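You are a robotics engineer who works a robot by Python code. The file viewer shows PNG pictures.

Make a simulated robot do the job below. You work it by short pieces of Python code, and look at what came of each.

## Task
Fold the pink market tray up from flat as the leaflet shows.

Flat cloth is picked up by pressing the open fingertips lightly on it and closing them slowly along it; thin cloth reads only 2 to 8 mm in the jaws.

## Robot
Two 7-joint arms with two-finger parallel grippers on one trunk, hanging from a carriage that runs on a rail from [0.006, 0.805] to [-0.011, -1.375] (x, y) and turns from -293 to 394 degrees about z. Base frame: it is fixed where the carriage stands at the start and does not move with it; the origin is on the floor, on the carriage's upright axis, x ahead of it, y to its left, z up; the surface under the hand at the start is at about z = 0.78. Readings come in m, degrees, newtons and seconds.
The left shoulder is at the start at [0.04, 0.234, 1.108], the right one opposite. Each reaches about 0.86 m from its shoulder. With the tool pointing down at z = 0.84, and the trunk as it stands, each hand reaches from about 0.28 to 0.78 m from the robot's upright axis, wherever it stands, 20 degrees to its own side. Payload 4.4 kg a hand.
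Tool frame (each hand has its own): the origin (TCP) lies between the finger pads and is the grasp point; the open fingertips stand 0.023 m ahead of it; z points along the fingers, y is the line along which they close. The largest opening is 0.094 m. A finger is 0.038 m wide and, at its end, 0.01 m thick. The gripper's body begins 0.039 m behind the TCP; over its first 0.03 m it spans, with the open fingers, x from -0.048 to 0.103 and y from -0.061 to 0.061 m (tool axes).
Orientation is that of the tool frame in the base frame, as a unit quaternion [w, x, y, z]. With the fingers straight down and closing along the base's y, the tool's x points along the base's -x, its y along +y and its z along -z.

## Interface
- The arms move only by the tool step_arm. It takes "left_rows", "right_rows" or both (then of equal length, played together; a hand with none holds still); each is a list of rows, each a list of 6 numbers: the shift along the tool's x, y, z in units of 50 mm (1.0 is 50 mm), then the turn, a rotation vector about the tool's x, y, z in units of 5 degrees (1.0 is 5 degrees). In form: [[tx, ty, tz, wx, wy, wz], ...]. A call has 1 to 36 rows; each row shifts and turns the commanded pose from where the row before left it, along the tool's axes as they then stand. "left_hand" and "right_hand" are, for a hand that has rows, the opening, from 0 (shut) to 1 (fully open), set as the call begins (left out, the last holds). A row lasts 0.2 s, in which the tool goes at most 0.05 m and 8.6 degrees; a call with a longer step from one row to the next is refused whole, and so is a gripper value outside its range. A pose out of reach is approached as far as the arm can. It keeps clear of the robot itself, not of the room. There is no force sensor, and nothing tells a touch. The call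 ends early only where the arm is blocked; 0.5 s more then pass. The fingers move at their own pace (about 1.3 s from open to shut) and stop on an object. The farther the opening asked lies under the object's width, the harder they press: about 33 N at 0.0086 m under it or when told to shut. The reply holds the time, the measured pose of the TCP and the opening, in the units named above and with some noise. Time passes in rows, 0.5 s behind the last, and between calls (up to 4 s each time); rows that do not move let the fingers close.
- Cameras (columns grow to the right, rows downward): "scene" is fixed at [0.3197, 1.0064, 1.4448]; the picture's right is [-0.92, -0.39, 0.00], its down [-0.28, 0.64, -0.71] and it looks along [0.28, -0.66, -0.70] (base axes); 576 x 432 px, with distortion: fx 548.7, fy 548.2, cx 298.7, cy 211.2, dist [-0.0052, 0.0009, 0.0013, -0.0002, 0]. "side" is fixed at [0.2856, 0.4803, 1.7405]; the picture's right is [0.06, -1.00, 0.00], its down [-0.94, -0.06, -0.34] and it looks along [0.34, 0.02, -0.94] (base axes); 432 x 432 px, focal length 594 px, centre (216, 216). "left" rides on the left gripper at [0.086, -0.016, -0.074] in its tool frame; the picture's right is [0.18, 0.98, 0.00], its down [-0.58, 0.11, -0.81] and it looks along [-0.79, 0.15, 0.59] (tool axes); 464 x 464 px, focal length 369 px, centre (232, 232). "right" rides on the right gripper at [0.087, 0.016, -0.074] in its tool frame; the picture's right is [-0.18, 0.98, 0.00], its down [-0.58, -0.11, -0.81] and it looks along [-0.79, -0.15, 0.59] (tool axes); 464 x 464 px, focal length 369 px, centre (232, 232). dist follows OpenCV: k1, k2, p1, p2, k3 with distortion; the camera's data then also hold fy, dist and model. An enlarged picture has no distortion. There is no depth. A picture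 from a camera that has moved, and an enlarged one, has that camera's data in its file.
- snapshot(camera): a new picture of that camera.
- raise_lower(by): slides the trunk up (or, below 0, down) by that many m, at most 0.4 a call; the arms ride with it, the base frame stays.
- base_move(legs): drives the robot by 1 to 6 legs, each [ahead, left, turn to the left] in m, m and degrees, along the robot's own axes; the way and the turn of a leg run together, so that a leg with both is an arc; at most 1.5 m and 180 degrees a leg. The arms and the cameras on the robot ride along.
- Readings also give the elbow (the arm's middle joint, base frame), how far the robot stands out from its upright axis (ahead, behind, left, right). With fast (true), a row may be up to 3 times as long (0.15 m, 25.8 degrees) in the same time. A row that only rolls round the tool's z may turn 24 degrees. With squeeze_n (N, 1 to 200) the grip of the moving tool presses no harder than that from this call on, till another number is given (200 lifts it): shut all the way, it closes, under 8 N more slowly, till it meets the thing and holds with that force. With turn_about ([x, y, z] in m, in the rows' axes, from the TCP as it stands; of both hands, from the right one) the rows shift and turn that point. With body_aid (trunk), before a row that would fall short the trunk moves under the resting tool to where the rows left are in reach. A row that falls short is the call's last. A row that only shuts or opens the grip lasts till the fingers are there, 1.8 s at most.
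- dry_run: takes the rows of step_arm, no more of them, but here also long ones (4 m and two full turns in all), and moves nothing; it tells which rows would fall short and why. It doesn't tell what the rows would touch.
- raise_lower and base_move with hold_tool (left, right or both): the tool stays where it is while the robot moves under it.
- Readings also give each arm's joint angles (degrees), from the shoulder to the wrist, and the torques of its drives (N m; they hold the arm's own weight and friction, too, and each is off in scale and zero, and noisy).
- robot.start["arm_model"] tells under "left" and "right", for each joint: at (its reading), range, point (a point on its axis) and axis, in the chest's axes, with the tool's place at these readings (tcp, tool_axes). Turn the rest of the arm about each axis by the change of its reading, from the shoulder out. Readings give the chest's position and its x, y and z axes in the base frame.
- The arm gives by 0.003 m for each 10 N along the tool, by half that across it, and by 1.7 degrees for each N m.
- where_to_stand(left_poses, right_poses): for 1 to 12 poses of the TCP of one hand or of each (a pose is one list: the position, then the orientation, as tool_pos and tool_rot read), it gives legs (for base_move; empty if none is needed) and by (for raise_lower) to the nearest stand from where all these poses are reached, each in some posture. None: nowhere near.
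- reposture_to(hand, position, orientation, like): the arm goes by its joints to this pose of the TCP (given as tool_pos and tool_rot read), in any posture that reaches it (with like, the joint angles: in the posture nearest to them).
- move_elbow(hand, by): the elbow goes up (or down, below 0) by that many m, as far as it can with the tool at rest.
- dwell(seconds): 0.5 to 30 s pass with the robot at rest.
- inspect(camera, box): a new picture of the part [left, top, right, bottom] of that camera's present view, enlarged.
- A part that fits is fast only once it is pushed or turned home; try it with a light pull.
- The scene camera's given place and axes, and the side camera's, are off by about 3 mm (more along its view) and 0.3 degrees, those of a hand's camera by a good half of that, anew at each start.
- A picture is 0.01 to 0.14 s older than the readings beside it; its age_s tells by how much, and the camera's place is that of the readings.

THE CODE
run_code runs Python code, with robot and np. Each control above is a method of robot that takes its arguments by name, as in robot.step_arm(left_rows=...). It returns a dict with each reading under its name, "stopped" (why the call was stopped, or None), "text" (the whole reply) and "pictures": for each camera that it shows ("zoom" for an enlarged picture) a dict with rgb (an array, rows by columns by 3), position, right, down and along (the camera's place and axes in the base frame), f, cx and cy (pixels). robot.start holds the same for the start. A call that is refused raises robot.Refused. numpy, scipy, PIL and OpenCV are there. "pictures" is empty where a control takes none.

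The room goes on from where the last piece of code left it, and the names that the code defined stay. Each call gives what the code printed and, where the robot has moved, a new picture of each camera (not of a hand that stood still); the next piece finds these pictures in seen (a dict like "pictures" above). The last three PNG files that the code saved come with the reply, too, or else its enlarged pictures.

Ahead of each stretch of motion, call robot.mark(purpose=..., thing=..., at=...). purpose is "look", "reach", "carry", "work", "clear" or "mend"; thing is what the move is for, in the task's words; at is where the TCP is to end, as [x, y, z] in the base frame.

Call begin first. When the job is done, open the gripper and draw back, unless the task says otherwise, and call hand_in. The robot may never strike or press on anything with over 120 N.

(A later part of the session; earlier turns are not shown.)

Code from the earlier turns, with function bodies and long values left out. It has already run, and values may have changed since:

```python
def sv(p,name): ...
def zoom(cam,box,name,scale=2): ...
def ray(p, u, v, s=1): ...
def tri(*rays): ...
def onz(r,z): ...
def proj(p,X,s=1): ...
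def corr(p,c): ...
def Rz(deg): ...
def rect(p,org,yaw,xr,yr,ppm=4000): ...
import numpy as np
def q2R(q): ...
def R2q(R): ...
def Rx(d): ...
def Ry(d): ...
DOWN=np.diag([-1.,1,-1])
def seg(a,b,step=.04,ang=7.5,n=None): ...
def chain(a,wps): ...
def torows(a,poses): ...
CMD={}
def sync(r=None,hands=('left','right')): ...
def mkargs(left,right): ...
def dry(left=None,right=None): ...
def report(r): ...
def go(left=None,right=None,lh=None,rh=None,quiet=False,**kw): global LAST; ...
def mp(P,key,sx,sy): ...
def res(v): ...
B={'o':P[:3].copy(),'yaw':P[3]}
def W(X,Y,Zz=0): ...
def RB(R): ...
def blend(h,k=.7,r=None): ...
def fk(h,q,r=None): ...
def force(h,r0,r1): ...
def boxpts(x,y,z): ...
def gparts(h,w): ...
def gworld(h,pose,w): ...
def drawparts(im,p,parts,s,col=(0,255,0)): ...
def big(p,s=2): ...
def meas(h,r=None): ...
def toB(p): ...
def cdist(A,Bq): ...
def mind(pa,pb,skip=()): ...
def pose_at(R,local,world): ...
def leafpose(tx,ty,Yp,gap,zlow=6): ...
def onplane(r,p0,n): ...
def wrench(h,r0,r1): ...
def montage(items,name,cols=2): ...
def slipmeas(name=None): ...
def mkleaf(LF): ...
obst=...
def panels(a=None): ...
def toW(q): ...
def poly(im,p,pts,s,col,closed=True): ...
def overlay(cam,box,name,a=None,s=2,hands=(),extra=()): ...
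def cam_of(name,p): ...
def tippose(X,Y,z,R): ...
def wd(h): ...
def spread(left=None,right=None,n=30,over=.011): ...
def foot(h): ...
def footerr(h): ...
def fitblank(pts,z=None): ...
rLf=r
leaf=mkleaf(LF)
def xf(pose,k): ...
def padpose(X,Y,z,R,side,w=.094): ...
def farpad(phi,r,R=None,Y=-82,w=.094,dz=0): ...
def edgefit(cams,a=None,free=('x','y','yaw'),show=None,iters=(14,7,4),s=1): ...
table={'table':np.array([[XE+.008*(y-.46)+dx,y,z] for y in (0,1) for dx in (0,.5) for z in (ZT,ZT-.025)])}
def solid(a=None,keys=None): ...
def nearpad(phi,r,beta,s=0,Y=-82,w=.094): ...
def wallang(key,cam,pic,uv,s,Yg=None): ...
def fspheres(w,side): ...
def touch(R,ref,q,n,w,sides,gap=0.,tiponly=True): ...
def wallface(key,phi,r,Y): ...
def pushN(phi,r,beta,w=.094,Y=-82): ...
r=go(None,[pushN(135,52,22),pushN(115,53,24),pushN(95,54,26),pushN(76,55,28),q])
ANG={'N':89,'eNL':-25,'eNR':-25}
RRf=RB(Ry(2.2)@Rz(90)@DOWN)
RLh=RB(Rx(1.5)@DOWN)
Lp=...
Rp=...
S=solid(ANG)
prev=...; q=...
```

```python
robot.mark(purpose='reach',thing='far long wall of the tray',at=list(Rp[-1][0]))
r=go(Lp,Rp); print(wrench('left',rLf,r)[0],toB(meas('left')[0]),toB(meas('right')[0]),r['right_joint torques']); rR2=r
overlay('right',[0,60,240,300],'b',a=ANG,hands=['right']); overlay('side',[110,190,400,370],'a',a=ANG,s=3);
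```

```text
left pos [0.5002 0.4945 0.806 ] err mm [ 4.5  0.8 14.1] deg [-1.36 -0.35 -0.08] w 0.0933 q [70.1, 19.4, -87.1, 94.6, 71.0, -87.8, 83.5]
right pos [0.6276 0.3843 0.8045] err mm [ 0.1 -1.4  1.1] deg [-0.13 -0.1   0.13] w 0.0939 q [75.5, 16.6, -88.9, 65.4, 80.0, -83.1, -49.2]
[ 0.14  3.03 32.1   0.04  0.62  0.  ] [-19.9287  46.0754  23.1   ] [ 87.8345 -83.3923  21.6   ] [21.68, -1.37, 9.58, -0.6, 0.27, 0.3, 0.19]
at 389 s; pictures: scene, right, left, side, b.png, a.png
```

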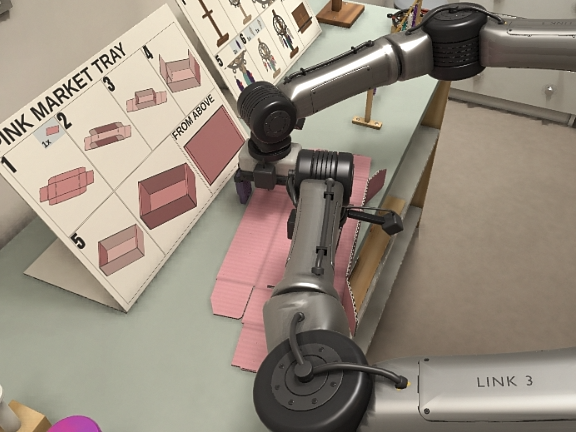

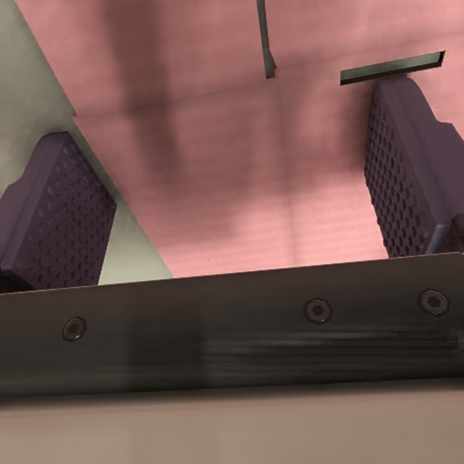

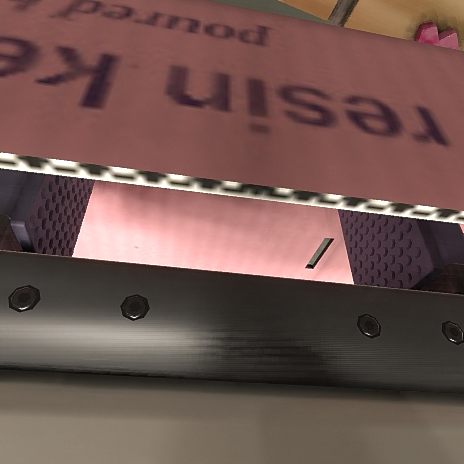

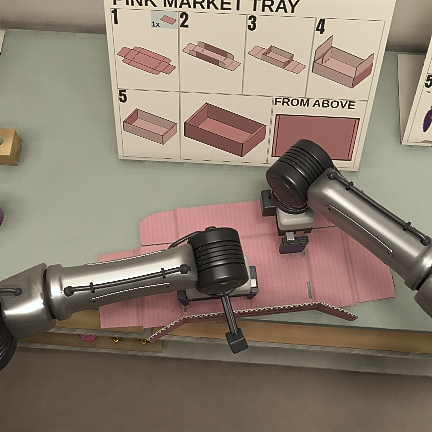

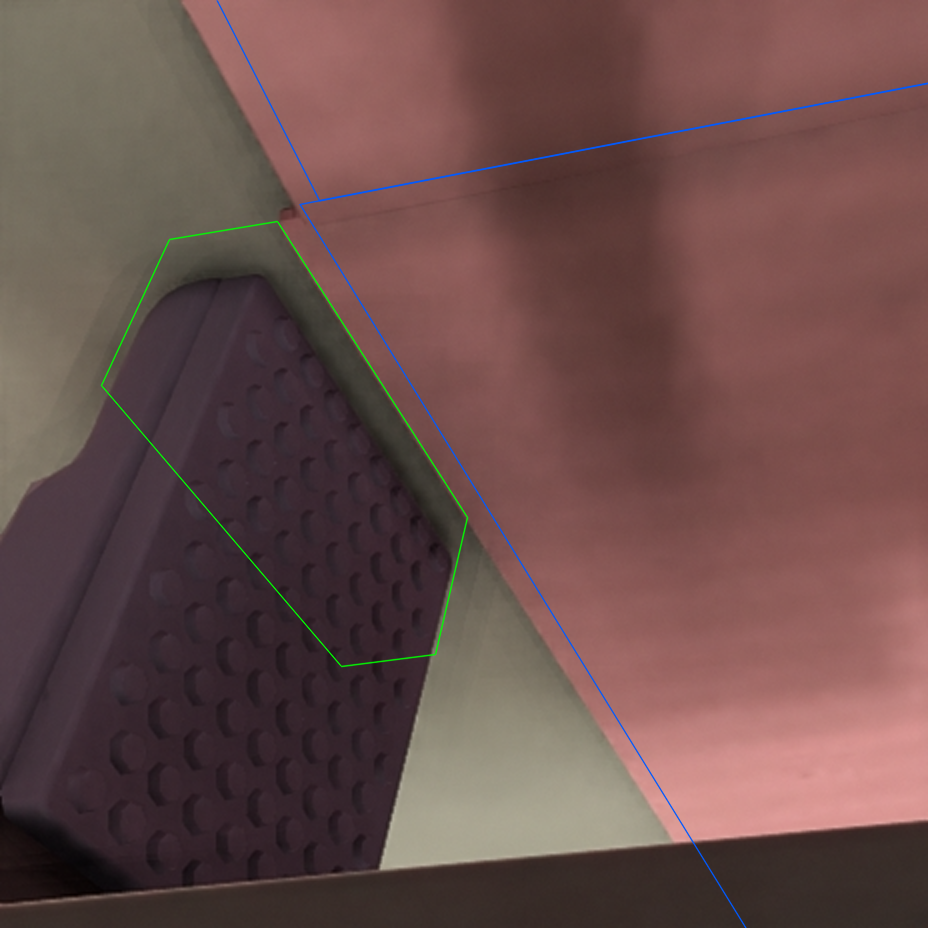

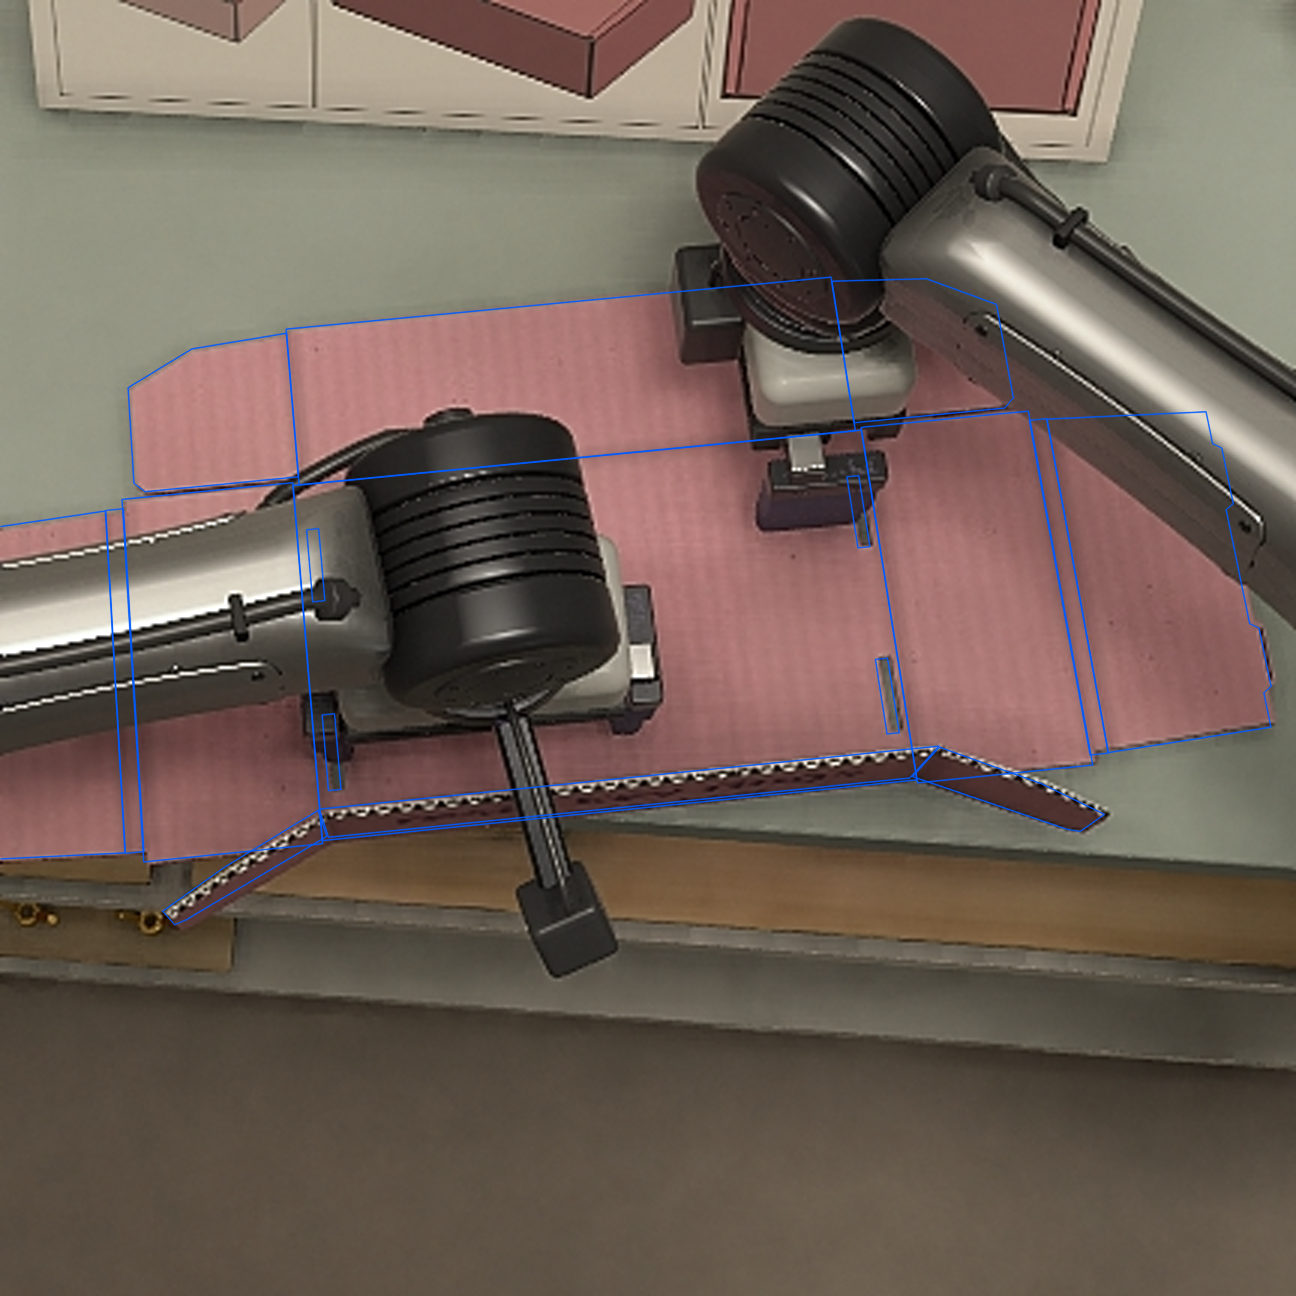

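```python
robot.mark(purpose='work',thing='far long wall of the tray',at=list(farpad(120,50)[0]))
r=go(None,[padpose(130,-82,-3.5,RRf,-1),padpose(126.5,-82,-3.5,RRf,-1),padpose(123.5,-82,-3.5,RRf,-1)])
print(wrench('left',rLf,r)[0],wrench('right',rR2,r)[0],r['right_joint torques'],toB(meas('right')[0]))
zoom('right',[20,90,160,230],'a')
r=go(None,[farpad(p,r_,dz=-1.) for p,r_ in ((-.5,56.5),(2,56.3),(5,56),(9,55.7),(15,55.5))])
print(wrench('left',rLf,r)[0],wrench('right',rR2,r)[0],r['right_joint torques'],toB(meas('right')[0]))
zoom('right',[20,90,160,230],'b');
```

```text
left pos [0.5003 0.4944 0.806 ] err mm [ 4.6  0.7 14.1] deg [-1.38 -0.12 -0.19] w 0.0933 q [70.1, 19.5, -87.1, 94.8, 71.1, -87.9, 83.6]
right pos [0.6219 0.3832 0.8047] err mm [ 4.8 -0.8  2.8] deg [ 0.15 -0.64 -0.04] w 0.0939 q [75.2, 17.8, -89.0, 68.1, 79.4, -82.9, -47.6]
[-5.15  4.46 32.9  -0.45  0.39 -0.09] [12.8   3.06  0.33  0.11  0.55 -0.05] [18.37, -1.27, 6.82, 1.52, 1.28, -1.33, 0.15] [ 82.0315 -83.5498  21.8   ]
left pos [0.4993 0.4945 0.806 ] err mm [ 3.6  0.8 14.1] deg [-1.25 -0.21 -0.99] w 0.0933 q [70.3, 19.5, -87.1, 95.0, 71.3, -88.0, 82.9]
right pos [0.6201 0.3804 0.8169] err mm [ 6.1 -3.1 -1.9] deg [ 0.06 -0.57 -0.2 ] w 0.0939 q [77.1, 18.9, -90.1, 70.4, 81.0, -83.2, -46.1]
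[-4.8   3.09 30.67 -0.18  0.19 -0.49] [11.02  3.27 -8.5  -0.15 -0.04 -0.13] [23.24, -1.37, 10.19, 1.71, 1.66, -1.34, 0.06] [ 79.7997 -86.0195  34.    ]
at 392 s; pictures: scene, right, side, a.png, b.png
```

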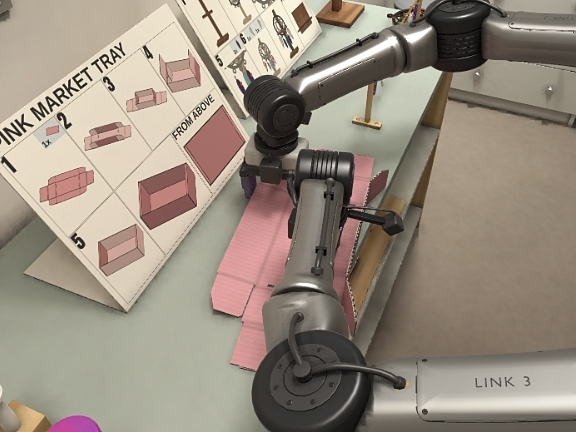

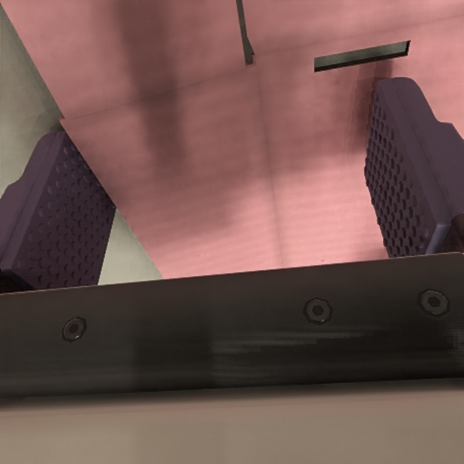

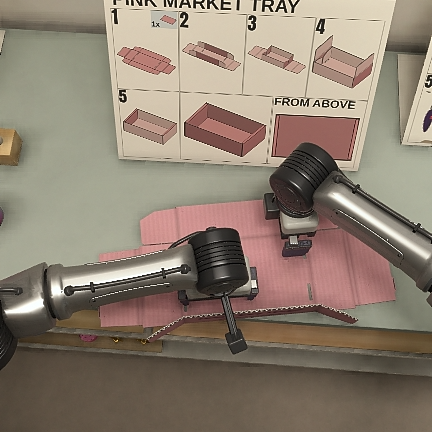

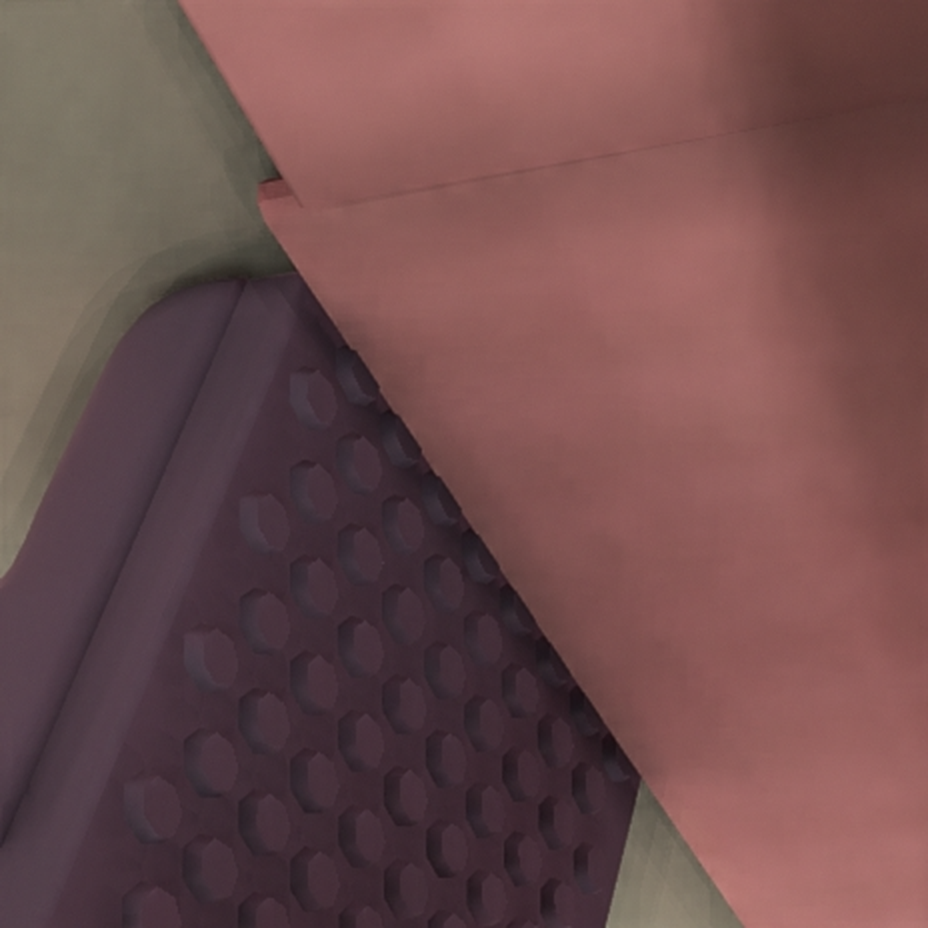

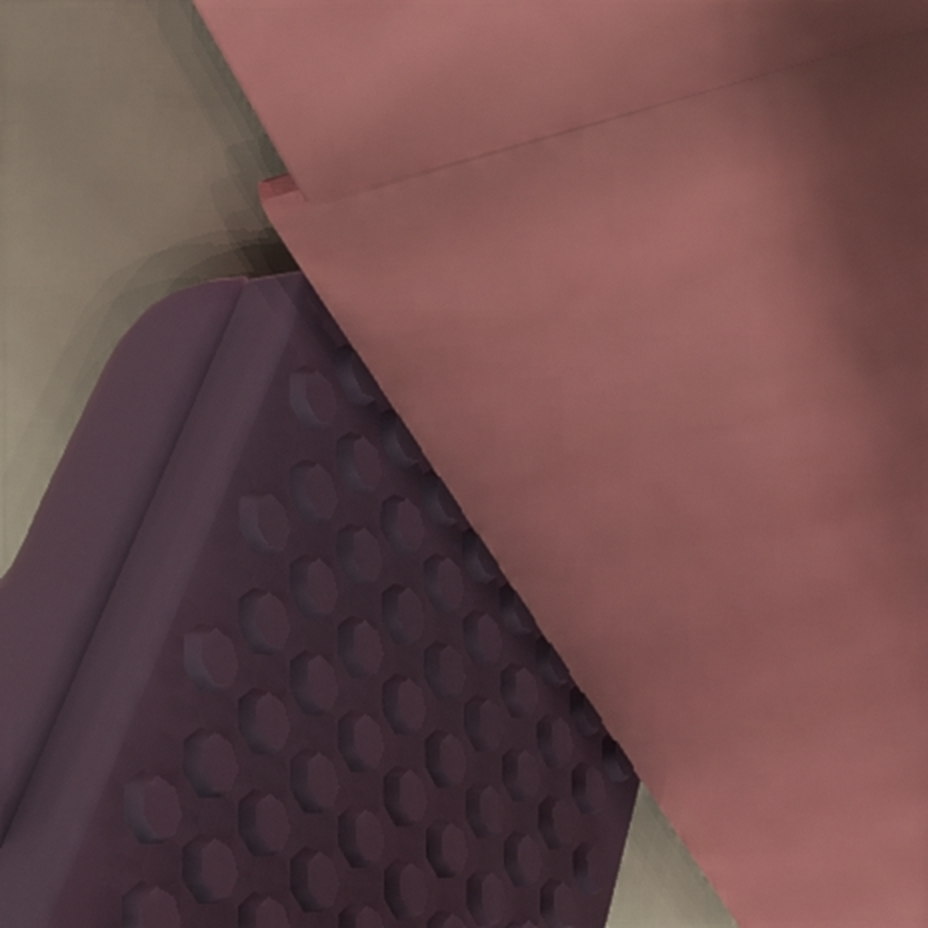

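```python
B['yaw']-=.55; B['o']=B['o']+[-.0008,0,0]
def pushF(phi,r,beta,w=.094,Y=-82):
    q,n=wallface('F',phi,r,Y); return touch(RB(Ry(beta)@Rz(90)@DOWN),(0,-w*500,23),q,n,w,(-1,))
A1=[(22,57,2.2),(31,57,4),(41,57,8),(52,55,13),(64,52,18)]; A2=[(77,50,22),(91,50,25),(105,51,27),(119,51,29),(133,51,30)]
Rp=[farpad(p,r_,RB(Ry(b)@Rz(90)@DOWN),Y=-83) for p,r_,b in A1]+[pushF(*a,Y=-83) for a in A2]
Lw=gworld('left',meas('left'),.094)
ok=True
for a,q in zip(A1+A2,Rp):
    g=gworld('right',q,.094); m=(mind(g,Lw),mind(g,solid(ANG,['N','eNR'])),mind(Lw,solid({'F':a[0]},['F','eFL'])),mind(g,leaf)); print(a,[float(x[0]) for x in m]); ok&=min(x[0] for x in m)>8
if ok:
    r=go(None,Rp); overlay('side',[110,170,400,370],'a',a={**ANG,'F':130},s=3)
    r=robot.dwell(seconds=4); LAST=r
    q=pushF(62,58,20,Y=-83); robot.mark(purpose='clear',thing='far long wall of the tray',at=list(q[0]))
    r=go(None,[pushF(115,52,28,Y=-83),pushF(96,54,26,Y=-83),pushF(78,56,23,Y=-83),q])
    overlay('side',[110,170,400,370],'b',a={**ANG,'F':85},s=3)
```

```text
(22, 57, 2.2) [50.8, 78.8, 67.4, 58.1]
(31, 57, 4) [49.9, 75.8, 67.2, 64.3]
(41, 57, 8) [49.4, 72.4, 67.1, 72.6]
(52, 55, 13) [49.3, 66.1, 66.9, 83.1]
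(64, 52, 18) [48.9, 59.4, 66.8, 93.6]
(77, 50, 22) [50.0, 55.1, 54.2, 102.8]
(91, 50, 25) [50.0, 50.0, 39.3, 113.2]
(105, 51, 27) [45.6, 44.0, 27.1, 123.2]
(119, 51, 29) [43.5, 37.3, 23.1, 130.3]
(133, 51, 30) [42.9, 27.9, 24.2, 134.8]
left pos [0.4991 0.4943 0.806 ] err mm [ 3.4  0.6 14.1] deg [-1.37 -0.22 -1.11] w 0.0933 q [70.3, 19.4, -87.1, 94.8, 71.2, -88.0, 82.6]
right pos [0.544  0.3674 0.8613] err mm [ 1.5 -3.4 -1.6] deg [ 0.15  0.27 -0.04] w 0.0939 q [79.5, 19.5, -90.4, 71.7, 103.4, -104.6, -43.8]
left pos [0.4992 0.4942 0.806 ] err mm [ 3.5  0.5 14.1] deg [-1.25 -0.21 -1.11] w 0.0933 q [70.3, 19.4, -87.1, 94.8, 71.2, -88.0, 82.7]
right pos [0.5992 0.3762 0.87  ] err mm [ 1.7 -3.1 -0. ] deg [-0.21  0.32 -0.06] w 0.0939 q [82.1, 15.4, -90.9, 62.4, 97.5, -99.8, -50.1]
at 399 s; pictures: scene, right, side, a.png, b.png
```

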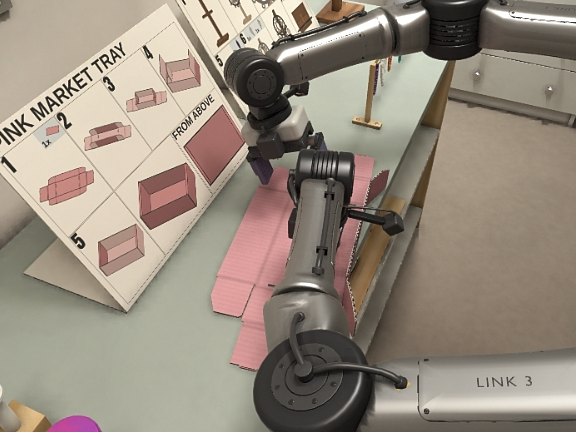

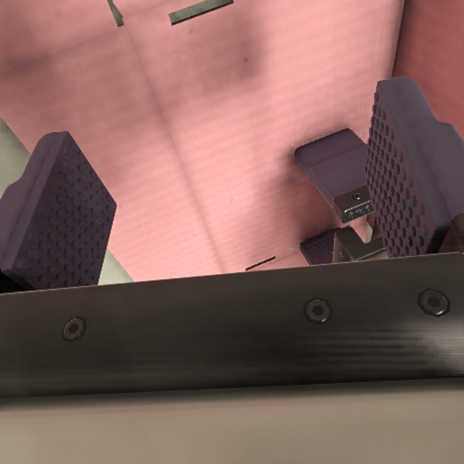

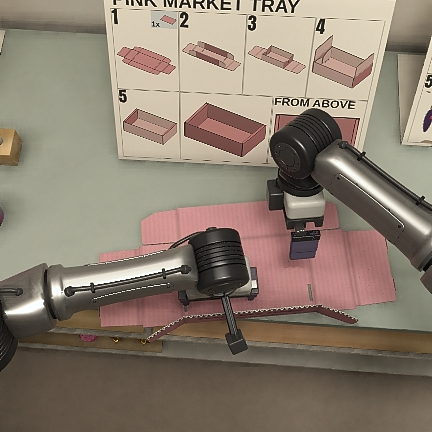

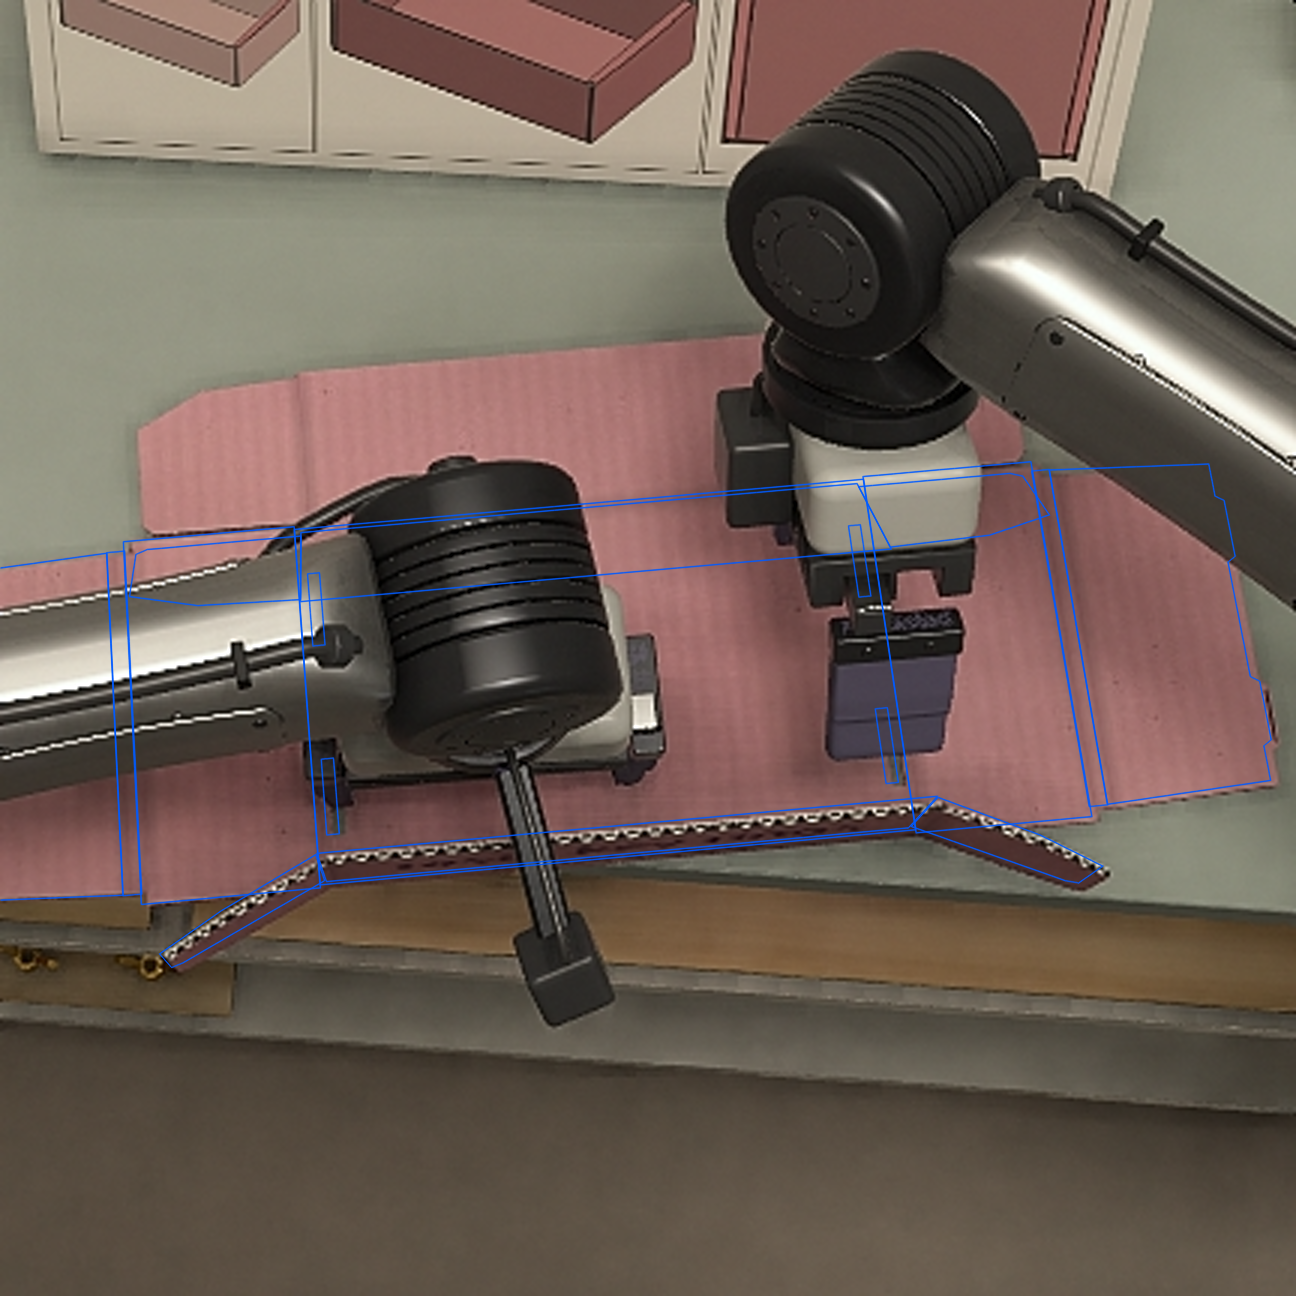

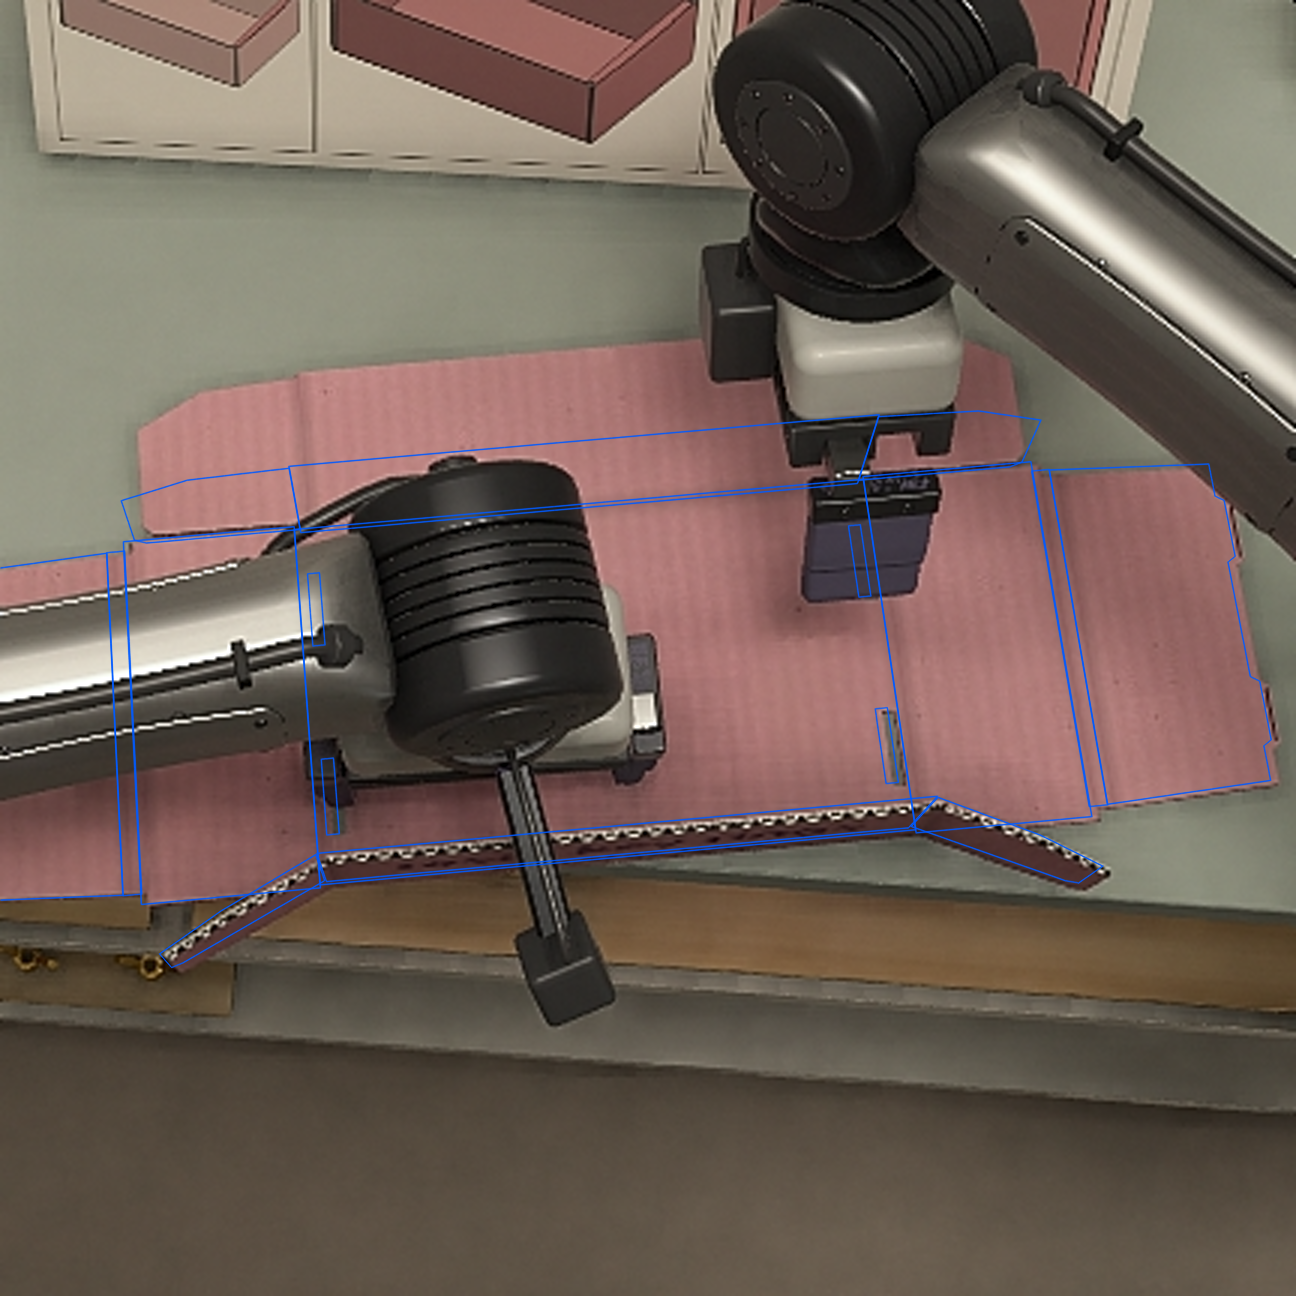

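```python
import inspect as _insp
for c in ['scene','side','left','right']:
    r=robot.snapshot(camera=c)
    p=r['pictures'][c]
    from PIL import Image
    Image.fromarray(p['rgb']).save(f'/tmp/now_{c}.png')
print(r['text'])
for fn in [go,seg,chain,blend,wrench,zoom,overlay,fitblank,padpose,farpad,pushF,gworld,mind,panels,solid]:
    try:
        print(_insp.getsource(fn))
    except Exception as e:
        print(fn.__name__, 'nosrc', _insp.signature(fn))
```

```text
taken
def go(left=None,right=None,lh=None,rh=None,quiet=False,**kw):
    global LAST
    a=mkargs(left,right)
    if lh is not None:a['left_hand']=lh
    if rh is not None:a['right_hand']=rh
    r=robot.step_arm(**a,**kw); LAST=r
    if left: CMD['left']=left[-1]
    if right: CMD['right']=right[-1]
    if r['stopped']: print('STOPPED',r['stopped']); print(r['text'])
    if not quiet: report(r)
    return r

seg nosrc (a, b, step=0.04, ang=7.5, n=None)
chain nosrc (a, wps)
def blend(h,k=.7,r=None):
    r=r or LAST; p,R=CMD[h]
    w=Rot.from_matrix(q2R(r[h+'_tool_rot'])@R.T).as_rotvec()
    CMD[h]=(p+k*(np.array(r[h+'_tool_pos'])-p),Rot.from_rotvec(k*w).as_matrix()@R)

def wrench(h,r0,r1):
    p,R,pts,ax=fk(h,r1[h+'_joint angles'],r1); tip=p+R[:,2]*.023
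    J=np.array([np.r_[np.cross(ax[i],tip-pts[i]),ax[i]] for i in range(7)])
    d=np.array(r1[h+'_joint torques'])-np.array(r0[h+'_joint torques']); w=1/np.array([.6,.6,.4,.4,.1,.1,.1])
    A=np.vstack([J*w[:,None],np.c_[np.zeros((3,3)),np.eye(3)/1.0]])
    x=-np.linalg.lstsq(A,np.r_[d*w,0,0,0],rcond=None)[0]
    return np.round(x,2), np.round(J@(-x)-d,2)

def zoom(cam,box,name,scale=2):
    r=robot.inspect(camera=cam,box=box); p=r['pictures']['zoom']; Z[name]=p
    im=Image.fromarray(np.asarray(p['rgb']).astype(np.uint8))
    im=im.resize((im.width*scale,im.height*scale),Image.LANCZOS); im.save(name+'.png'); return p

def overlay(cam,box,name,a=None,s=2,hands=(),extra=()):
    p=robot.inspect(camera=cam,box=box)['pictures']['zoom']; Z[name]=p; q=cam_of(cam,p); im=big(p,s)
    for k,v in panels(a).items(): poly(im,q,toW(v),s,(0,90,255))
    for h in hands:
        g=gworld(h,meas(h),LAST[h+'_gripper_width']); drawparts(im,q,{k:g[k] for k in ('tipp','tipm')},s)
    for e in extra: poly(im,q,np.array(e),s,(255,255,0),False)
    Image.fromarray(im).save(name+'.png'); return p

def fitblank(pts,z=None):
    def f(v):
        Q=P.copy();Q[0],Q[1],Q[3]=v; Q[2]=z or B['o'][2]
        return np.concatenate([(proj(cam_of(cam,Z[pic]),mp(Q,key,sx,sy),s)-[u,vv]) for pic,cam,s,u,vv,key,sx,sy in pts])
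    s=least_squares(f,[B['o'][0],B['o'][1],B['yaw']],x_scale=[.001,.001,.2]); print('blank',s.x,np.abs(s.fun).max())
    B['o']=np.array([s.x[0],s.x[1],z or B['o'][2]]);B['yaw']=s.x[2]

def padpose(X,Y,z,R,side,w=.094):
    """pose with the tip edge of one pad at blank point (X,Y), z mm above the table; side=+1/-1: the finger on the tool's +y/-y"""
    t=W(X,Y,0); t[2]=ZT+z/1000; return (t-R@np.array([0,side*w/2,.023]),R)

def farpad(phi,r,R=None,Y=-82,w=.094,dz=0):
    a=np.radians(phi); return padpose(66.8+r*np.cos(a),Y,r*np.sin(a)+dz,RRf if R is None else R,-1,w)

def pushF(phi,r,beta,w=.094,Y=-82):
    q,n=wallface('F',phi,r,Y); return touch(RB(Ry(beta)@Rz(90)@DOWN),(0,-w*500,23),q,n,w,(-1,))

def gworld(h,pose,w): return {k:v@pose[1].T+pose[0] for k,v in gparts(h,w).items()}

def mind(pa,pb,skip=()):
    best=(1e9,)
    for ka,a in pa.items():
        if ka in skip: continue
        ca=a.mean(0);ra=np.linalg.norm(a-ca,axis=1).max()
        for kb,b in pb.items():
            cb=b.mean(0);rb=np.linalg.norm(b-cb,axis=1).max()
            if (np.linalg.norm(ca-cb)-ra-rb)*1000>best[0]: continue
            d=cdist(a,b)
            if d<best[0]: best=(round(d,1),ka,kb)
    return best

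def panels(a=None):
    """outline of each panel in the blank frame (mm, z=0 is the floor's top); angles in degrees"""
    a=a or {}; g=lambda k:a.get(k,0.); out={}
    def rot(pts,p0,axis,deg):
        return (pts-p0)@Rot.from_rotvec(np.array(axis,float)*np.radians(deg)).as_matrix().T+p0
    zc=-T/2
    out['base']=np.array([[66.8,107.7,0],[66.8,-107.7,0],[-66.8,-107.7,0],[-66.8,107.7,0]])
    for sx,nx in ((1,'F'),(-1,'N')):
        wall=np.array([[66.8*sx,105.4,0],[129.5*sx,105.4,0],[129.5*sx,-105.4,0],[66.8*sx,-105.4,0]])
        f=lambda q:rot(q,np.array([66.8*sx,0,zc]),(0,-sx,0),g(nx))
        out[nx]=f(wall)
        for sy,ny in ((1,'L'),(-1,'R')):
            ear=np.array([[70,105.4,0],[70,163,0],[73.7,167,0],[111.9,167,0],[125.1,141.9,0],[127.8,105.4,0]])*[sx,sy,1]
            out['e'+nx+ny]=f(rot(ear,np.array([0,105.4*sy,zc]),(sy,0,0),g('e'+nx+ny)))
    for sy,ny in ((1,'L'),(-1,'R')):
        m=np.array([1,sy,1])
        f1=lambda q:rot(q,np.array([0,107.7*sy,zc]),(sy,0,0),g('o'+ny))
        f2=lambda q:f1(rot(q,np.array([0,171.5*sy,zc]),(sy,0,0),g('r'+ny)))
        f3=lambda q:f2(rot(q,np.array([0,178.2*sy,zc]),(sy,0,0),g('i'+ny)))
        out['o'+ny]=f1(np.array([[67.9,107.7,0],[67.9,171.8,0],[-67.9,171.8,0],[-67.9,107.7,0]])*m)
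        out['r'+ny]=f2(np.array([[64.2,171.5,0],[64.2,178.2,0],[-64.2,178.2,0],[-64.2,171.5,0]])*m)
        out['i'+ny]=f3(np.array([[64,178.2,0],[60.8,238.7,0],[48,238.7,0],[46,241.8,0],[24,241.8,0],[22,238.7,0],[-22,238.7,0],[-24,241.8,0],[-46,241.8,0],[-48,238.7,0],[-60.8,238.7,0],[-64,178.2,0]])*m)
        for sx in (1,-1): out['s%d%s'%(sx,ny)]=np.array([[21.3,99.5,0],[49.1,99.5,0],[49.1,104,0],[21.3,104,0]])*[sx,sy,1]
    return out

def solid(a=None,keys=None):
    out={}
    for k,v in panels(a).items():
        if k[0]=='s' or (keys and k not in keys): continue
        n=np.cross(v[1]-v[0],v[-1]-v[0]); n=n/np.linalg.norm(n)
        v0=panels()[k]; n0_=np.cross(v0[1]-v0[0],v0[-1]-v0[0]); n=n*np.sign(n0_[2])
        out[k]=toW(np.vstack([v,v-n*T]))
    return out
at 399 s; pictures: now_side.png, now_left.png, now_right.png
```

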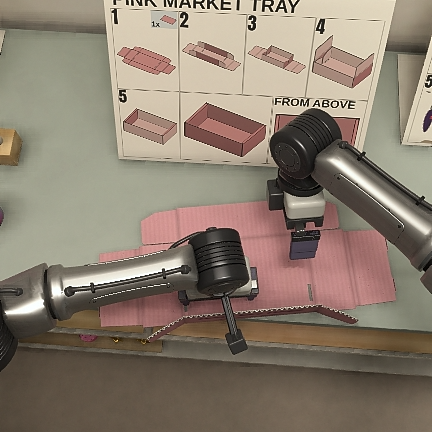

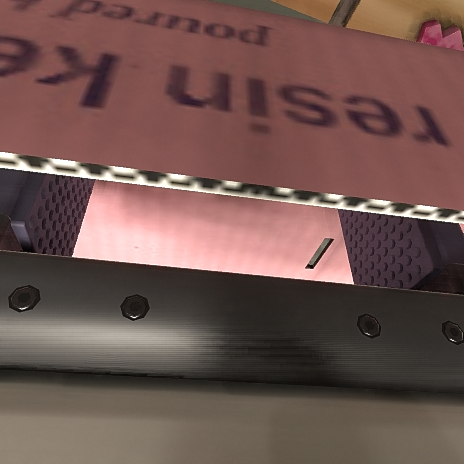

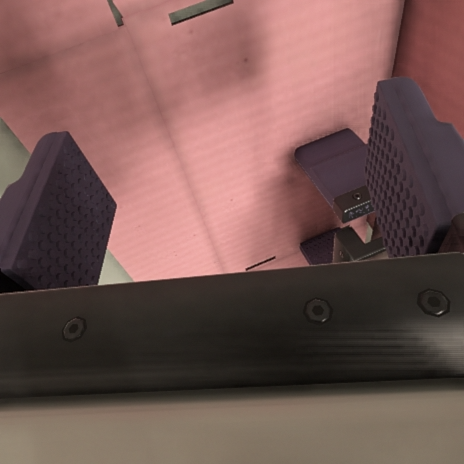

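```python
zoom('side',[110,0,390,170],'leaf1',2)
overlay('side',[80,180,410,360],'ov1',a=ANG,s=2)
overlay('scene',[100,80,500,380],'ov2',a=ANG,s=2)
print(LAST['text'])
print(B)
```

```text
time: 399.3
left_tool_pos: [0.4992, 0.4942, 0.806]
left_tool_rot: [0.0, -0.072, 0.997, 0.002]
left_gripper_width: 0.0933
left_joint angles: [70.3, 19.4, -87.1, 94.8, 71.2, -88.0, 82.7]
left_joint torques: [5.96, 1.12, -2.38, -1.76, -0.43, 0.42, 0.53]
left_elbow: [0.3807, 0.7974, 0.9903]
right_tool_pos: [0.5992, 0.3762, 0.87]
right_tool_rot: [0.135, 0.747, -0.641, -0.114]
right_gripper_width: 0.0939
right_joint angles: [82.1, 15.4, -90.9, 62.4, 97.5, -99.8, -50.1]
right_joint torques: [26.39, -0.95, 9.9, -1.33, 0.4, 0.09, 0.24]
right_elbow: [0.4117, 0.1655, 1.0604]
right joints allow a turn about the tool's z of: [220.0, -120.0]
trunk travel left (down, up): [-0.327, 0.443]
robot x, y, heading: [0.0006, 0.4637, 1.1]
stands out: [0.714, 0.094, 0.393, 0.374]
chest position: [0.0049, 0.4629, 1.1095]
chest axes: [[0.9999, 0.0151, 0.0014], [-0.0151, 0.9999, 0.0008], [-0.0014, -0.0008, 1.0]]
{'o': array([0.5266, 0.4523, 0.7829]), 'yaw': np.float64(8.817931525765193)}
at 399 s; pictures: leaf1.png, ov1.png, ov2.png
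```

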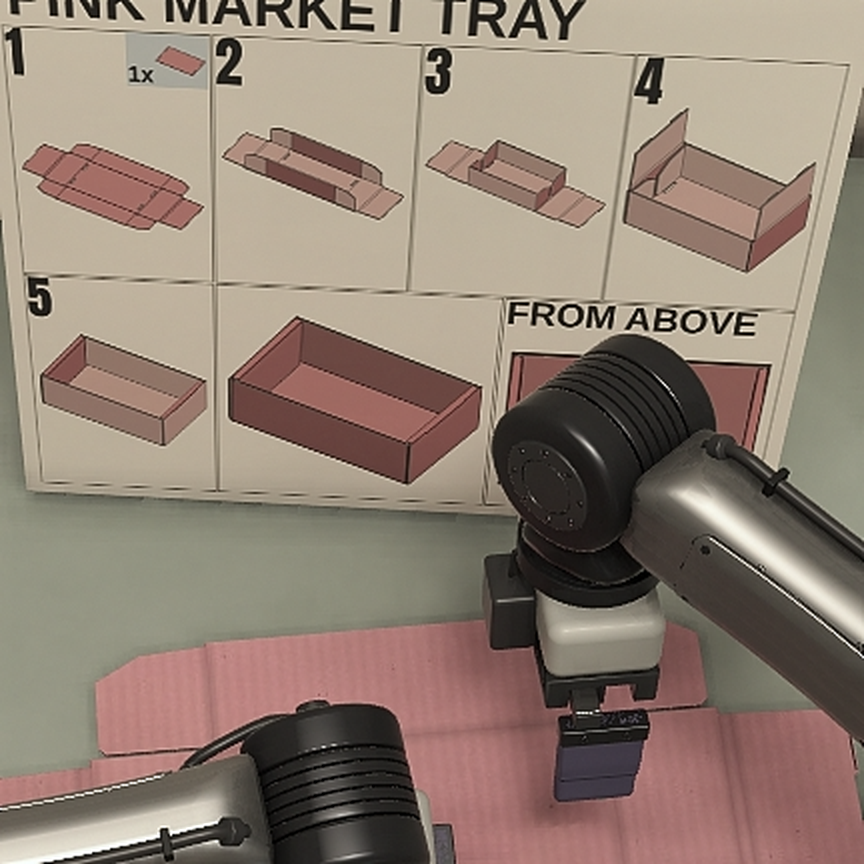

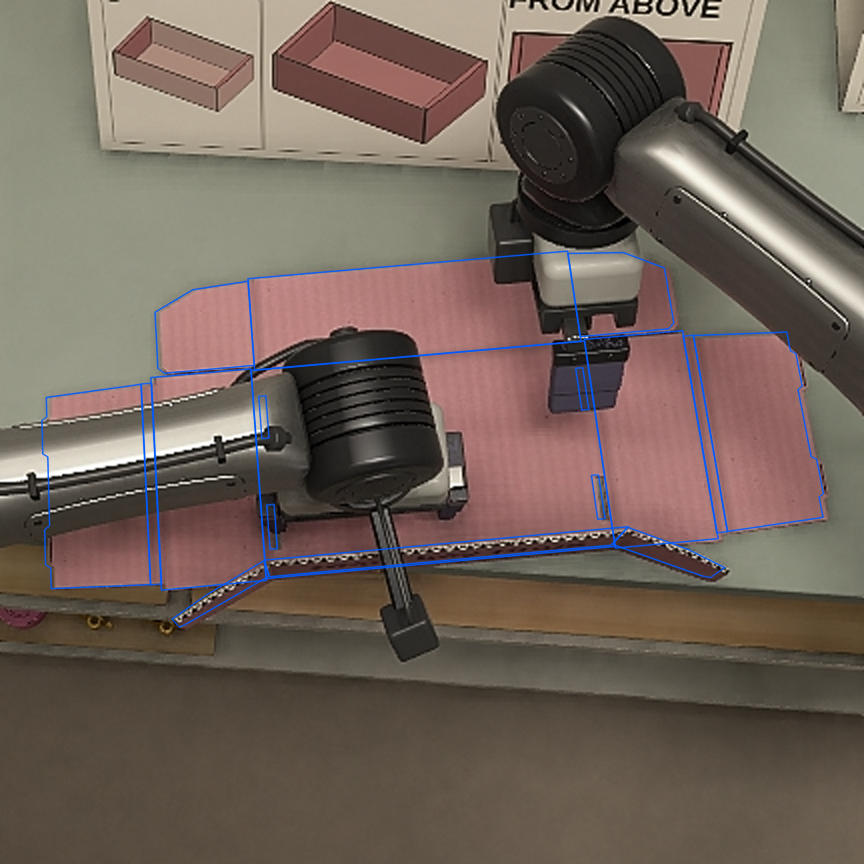

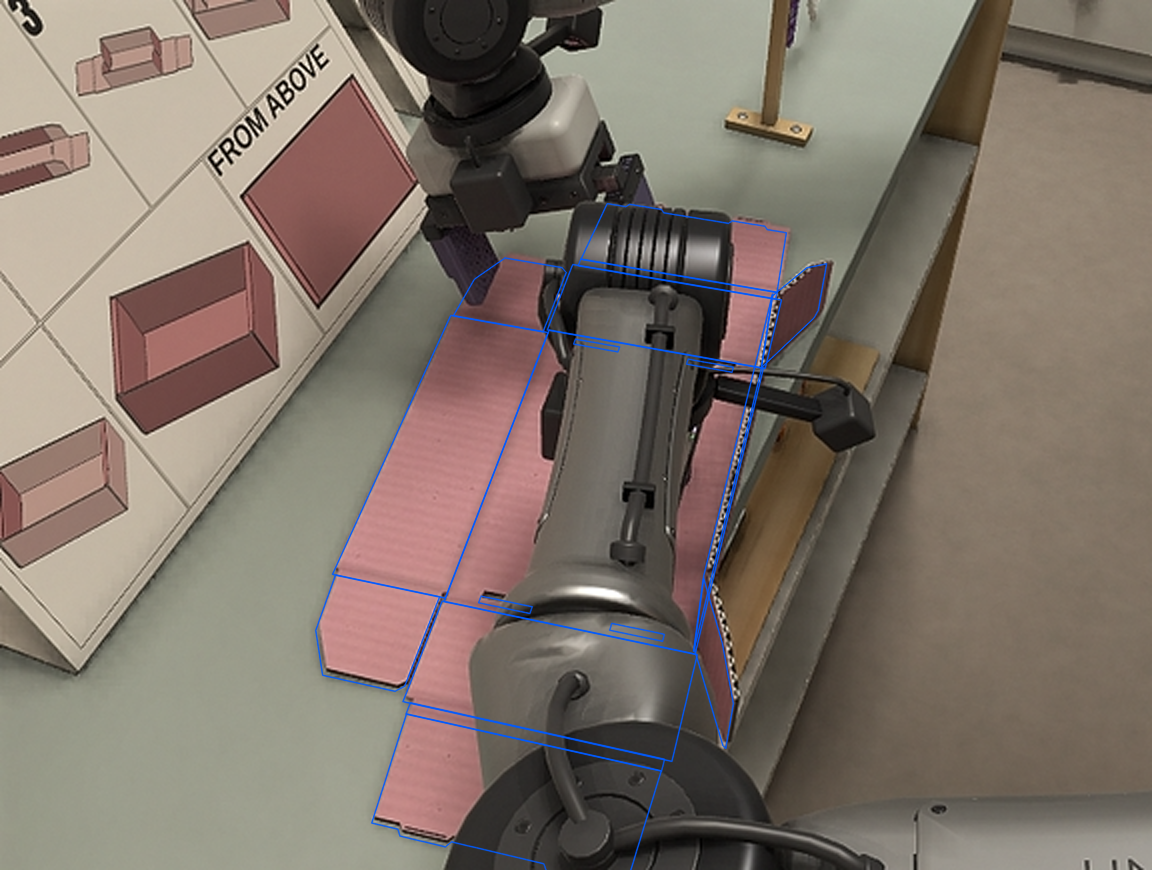

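```python
for h in ['right']:
    for w in [0.0,0.094]:
        print(h,w)
        for k,v in gparts(h,w).items(): print('  ',k,np.round(v.min(0)*1000,1),np.round(v.max(0)*1000,1),len(v))
print(obst.keys() if hasattr(obst,'keys') else type(obst), type(leaf), type(table))
print([ (j['range']) for j in robot.start['arm_model']['left']['joints']] if 'joints' in robot.start['arm_model']['left'] else robot.start['arm_model']['left'])
```

```text
right 0.0
   tipp [-19.   0.   5.] [19. 10. 23.] 8
   finp [-19.   0. -33.] [19. 14.  5.] 8
   tipm [-19. -10.   5.] [19. -0. 23.] 8
   finm [-19. -14. -33.] [19. -0.  5.] 8
   rail [-12. -14. -48.] [ 12.  14. -33.] 8
   low [-25. -45. -55.] [ 25.  45. -39.] 8
   grey [-27. -45. -85.] [ 27.  45. -55.] 8
   box [-48. -20. -90.] [-27.  20. -52.] 8
   neck [ -40.  -40. -125.] [ 40.  40. -85.] 16
   cam [ 74.3   1.4 -97.4] [113.7  33.4 -61.8] 8
   stalk [  35.    2. -102.] [ 88.  21. -74.] 8
   wrist [ -58.8  -58.8 -205. ] [  58.8   58.8 -120. ] 24
right 0.094
   tipp [-19.  47.   5.] [19. 57. 23.] 8
   finp [-19.  47. -33.] [19. 61.  5.] 8
   tipm [-19. -57.   5.] [ 19. -47.  23.] 8
   finm [-19. -61. -33.] [ 19. -47.   5.] 8
   rail [-12. -61. -48.] [ 12.  61. -33.] 8
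   low [-25. -45. -55.] [ 25.  45. -39.] 8
   grey [-27. -45. -85.] [ 27.  45. -55.] 8
   box [-48. -20. -90.] [-27.  20. -52.] 8
   neck [ -40.  -40. -125.] [ 40.  40. -85.] 16
   cam [ 74.3   1.4 -97.4] [113.7  33.4 -61.8] 8
   stalk [  35.    2. -102.] [ 88.  21. -74.] 8
   wrist [ -58.8  -58.8 -205. ] [  58.8   58.8 -120. ] 24
dict_keys(['rack', 'bottle', 'leaf2']) <class 'dict'> <class 'dict'>
{'at': [64.59, 75.53, -38.59, 125.89, 101.17, -115.17, 50.09], 'range': [[-66.0, 170.0], [-23.0, 147.0], [-147.0, 147.0], [2.0, 144.0], [-164.0, 164.0], [-115.0, 115.0], [-172.0, 172.0]], 'point': [[0.04, 0.1614, 0.0], [0.04, 0.2344, 0.0], [0.0654, 0.3431, -0.012], [0.1521, 0.5921, -0.0261], [0.2345, 0.5415, 0.0236], [0.3632, 0.3879, 0.1176], [0.3631, 0.3879, 0.0626]], 'axis': [[0.0, -1.0, 0.0], [0.4291, 0.0, 0.9033], [-0.2257, -0.9683, 0.1072], [0.416, -0.1953, -0.8882], [-0.5814, 0.6939, -0.4248], [-0.7666, -0.6421, 0.0003], [0.0006, -0.0002, 1.0]], 'slides': [False, False, False, False, False, False, False], 'tcp': [0.3631, 0.3879, -0.0444], 'tool_axes': [[-1.0, -0.0008, 0.0006], [-0.0008, 1.0, 0.0002], [-0.0006, 0.0002, -1.0]]}
at 399 s; pictures: none, as the robot has not moved
```

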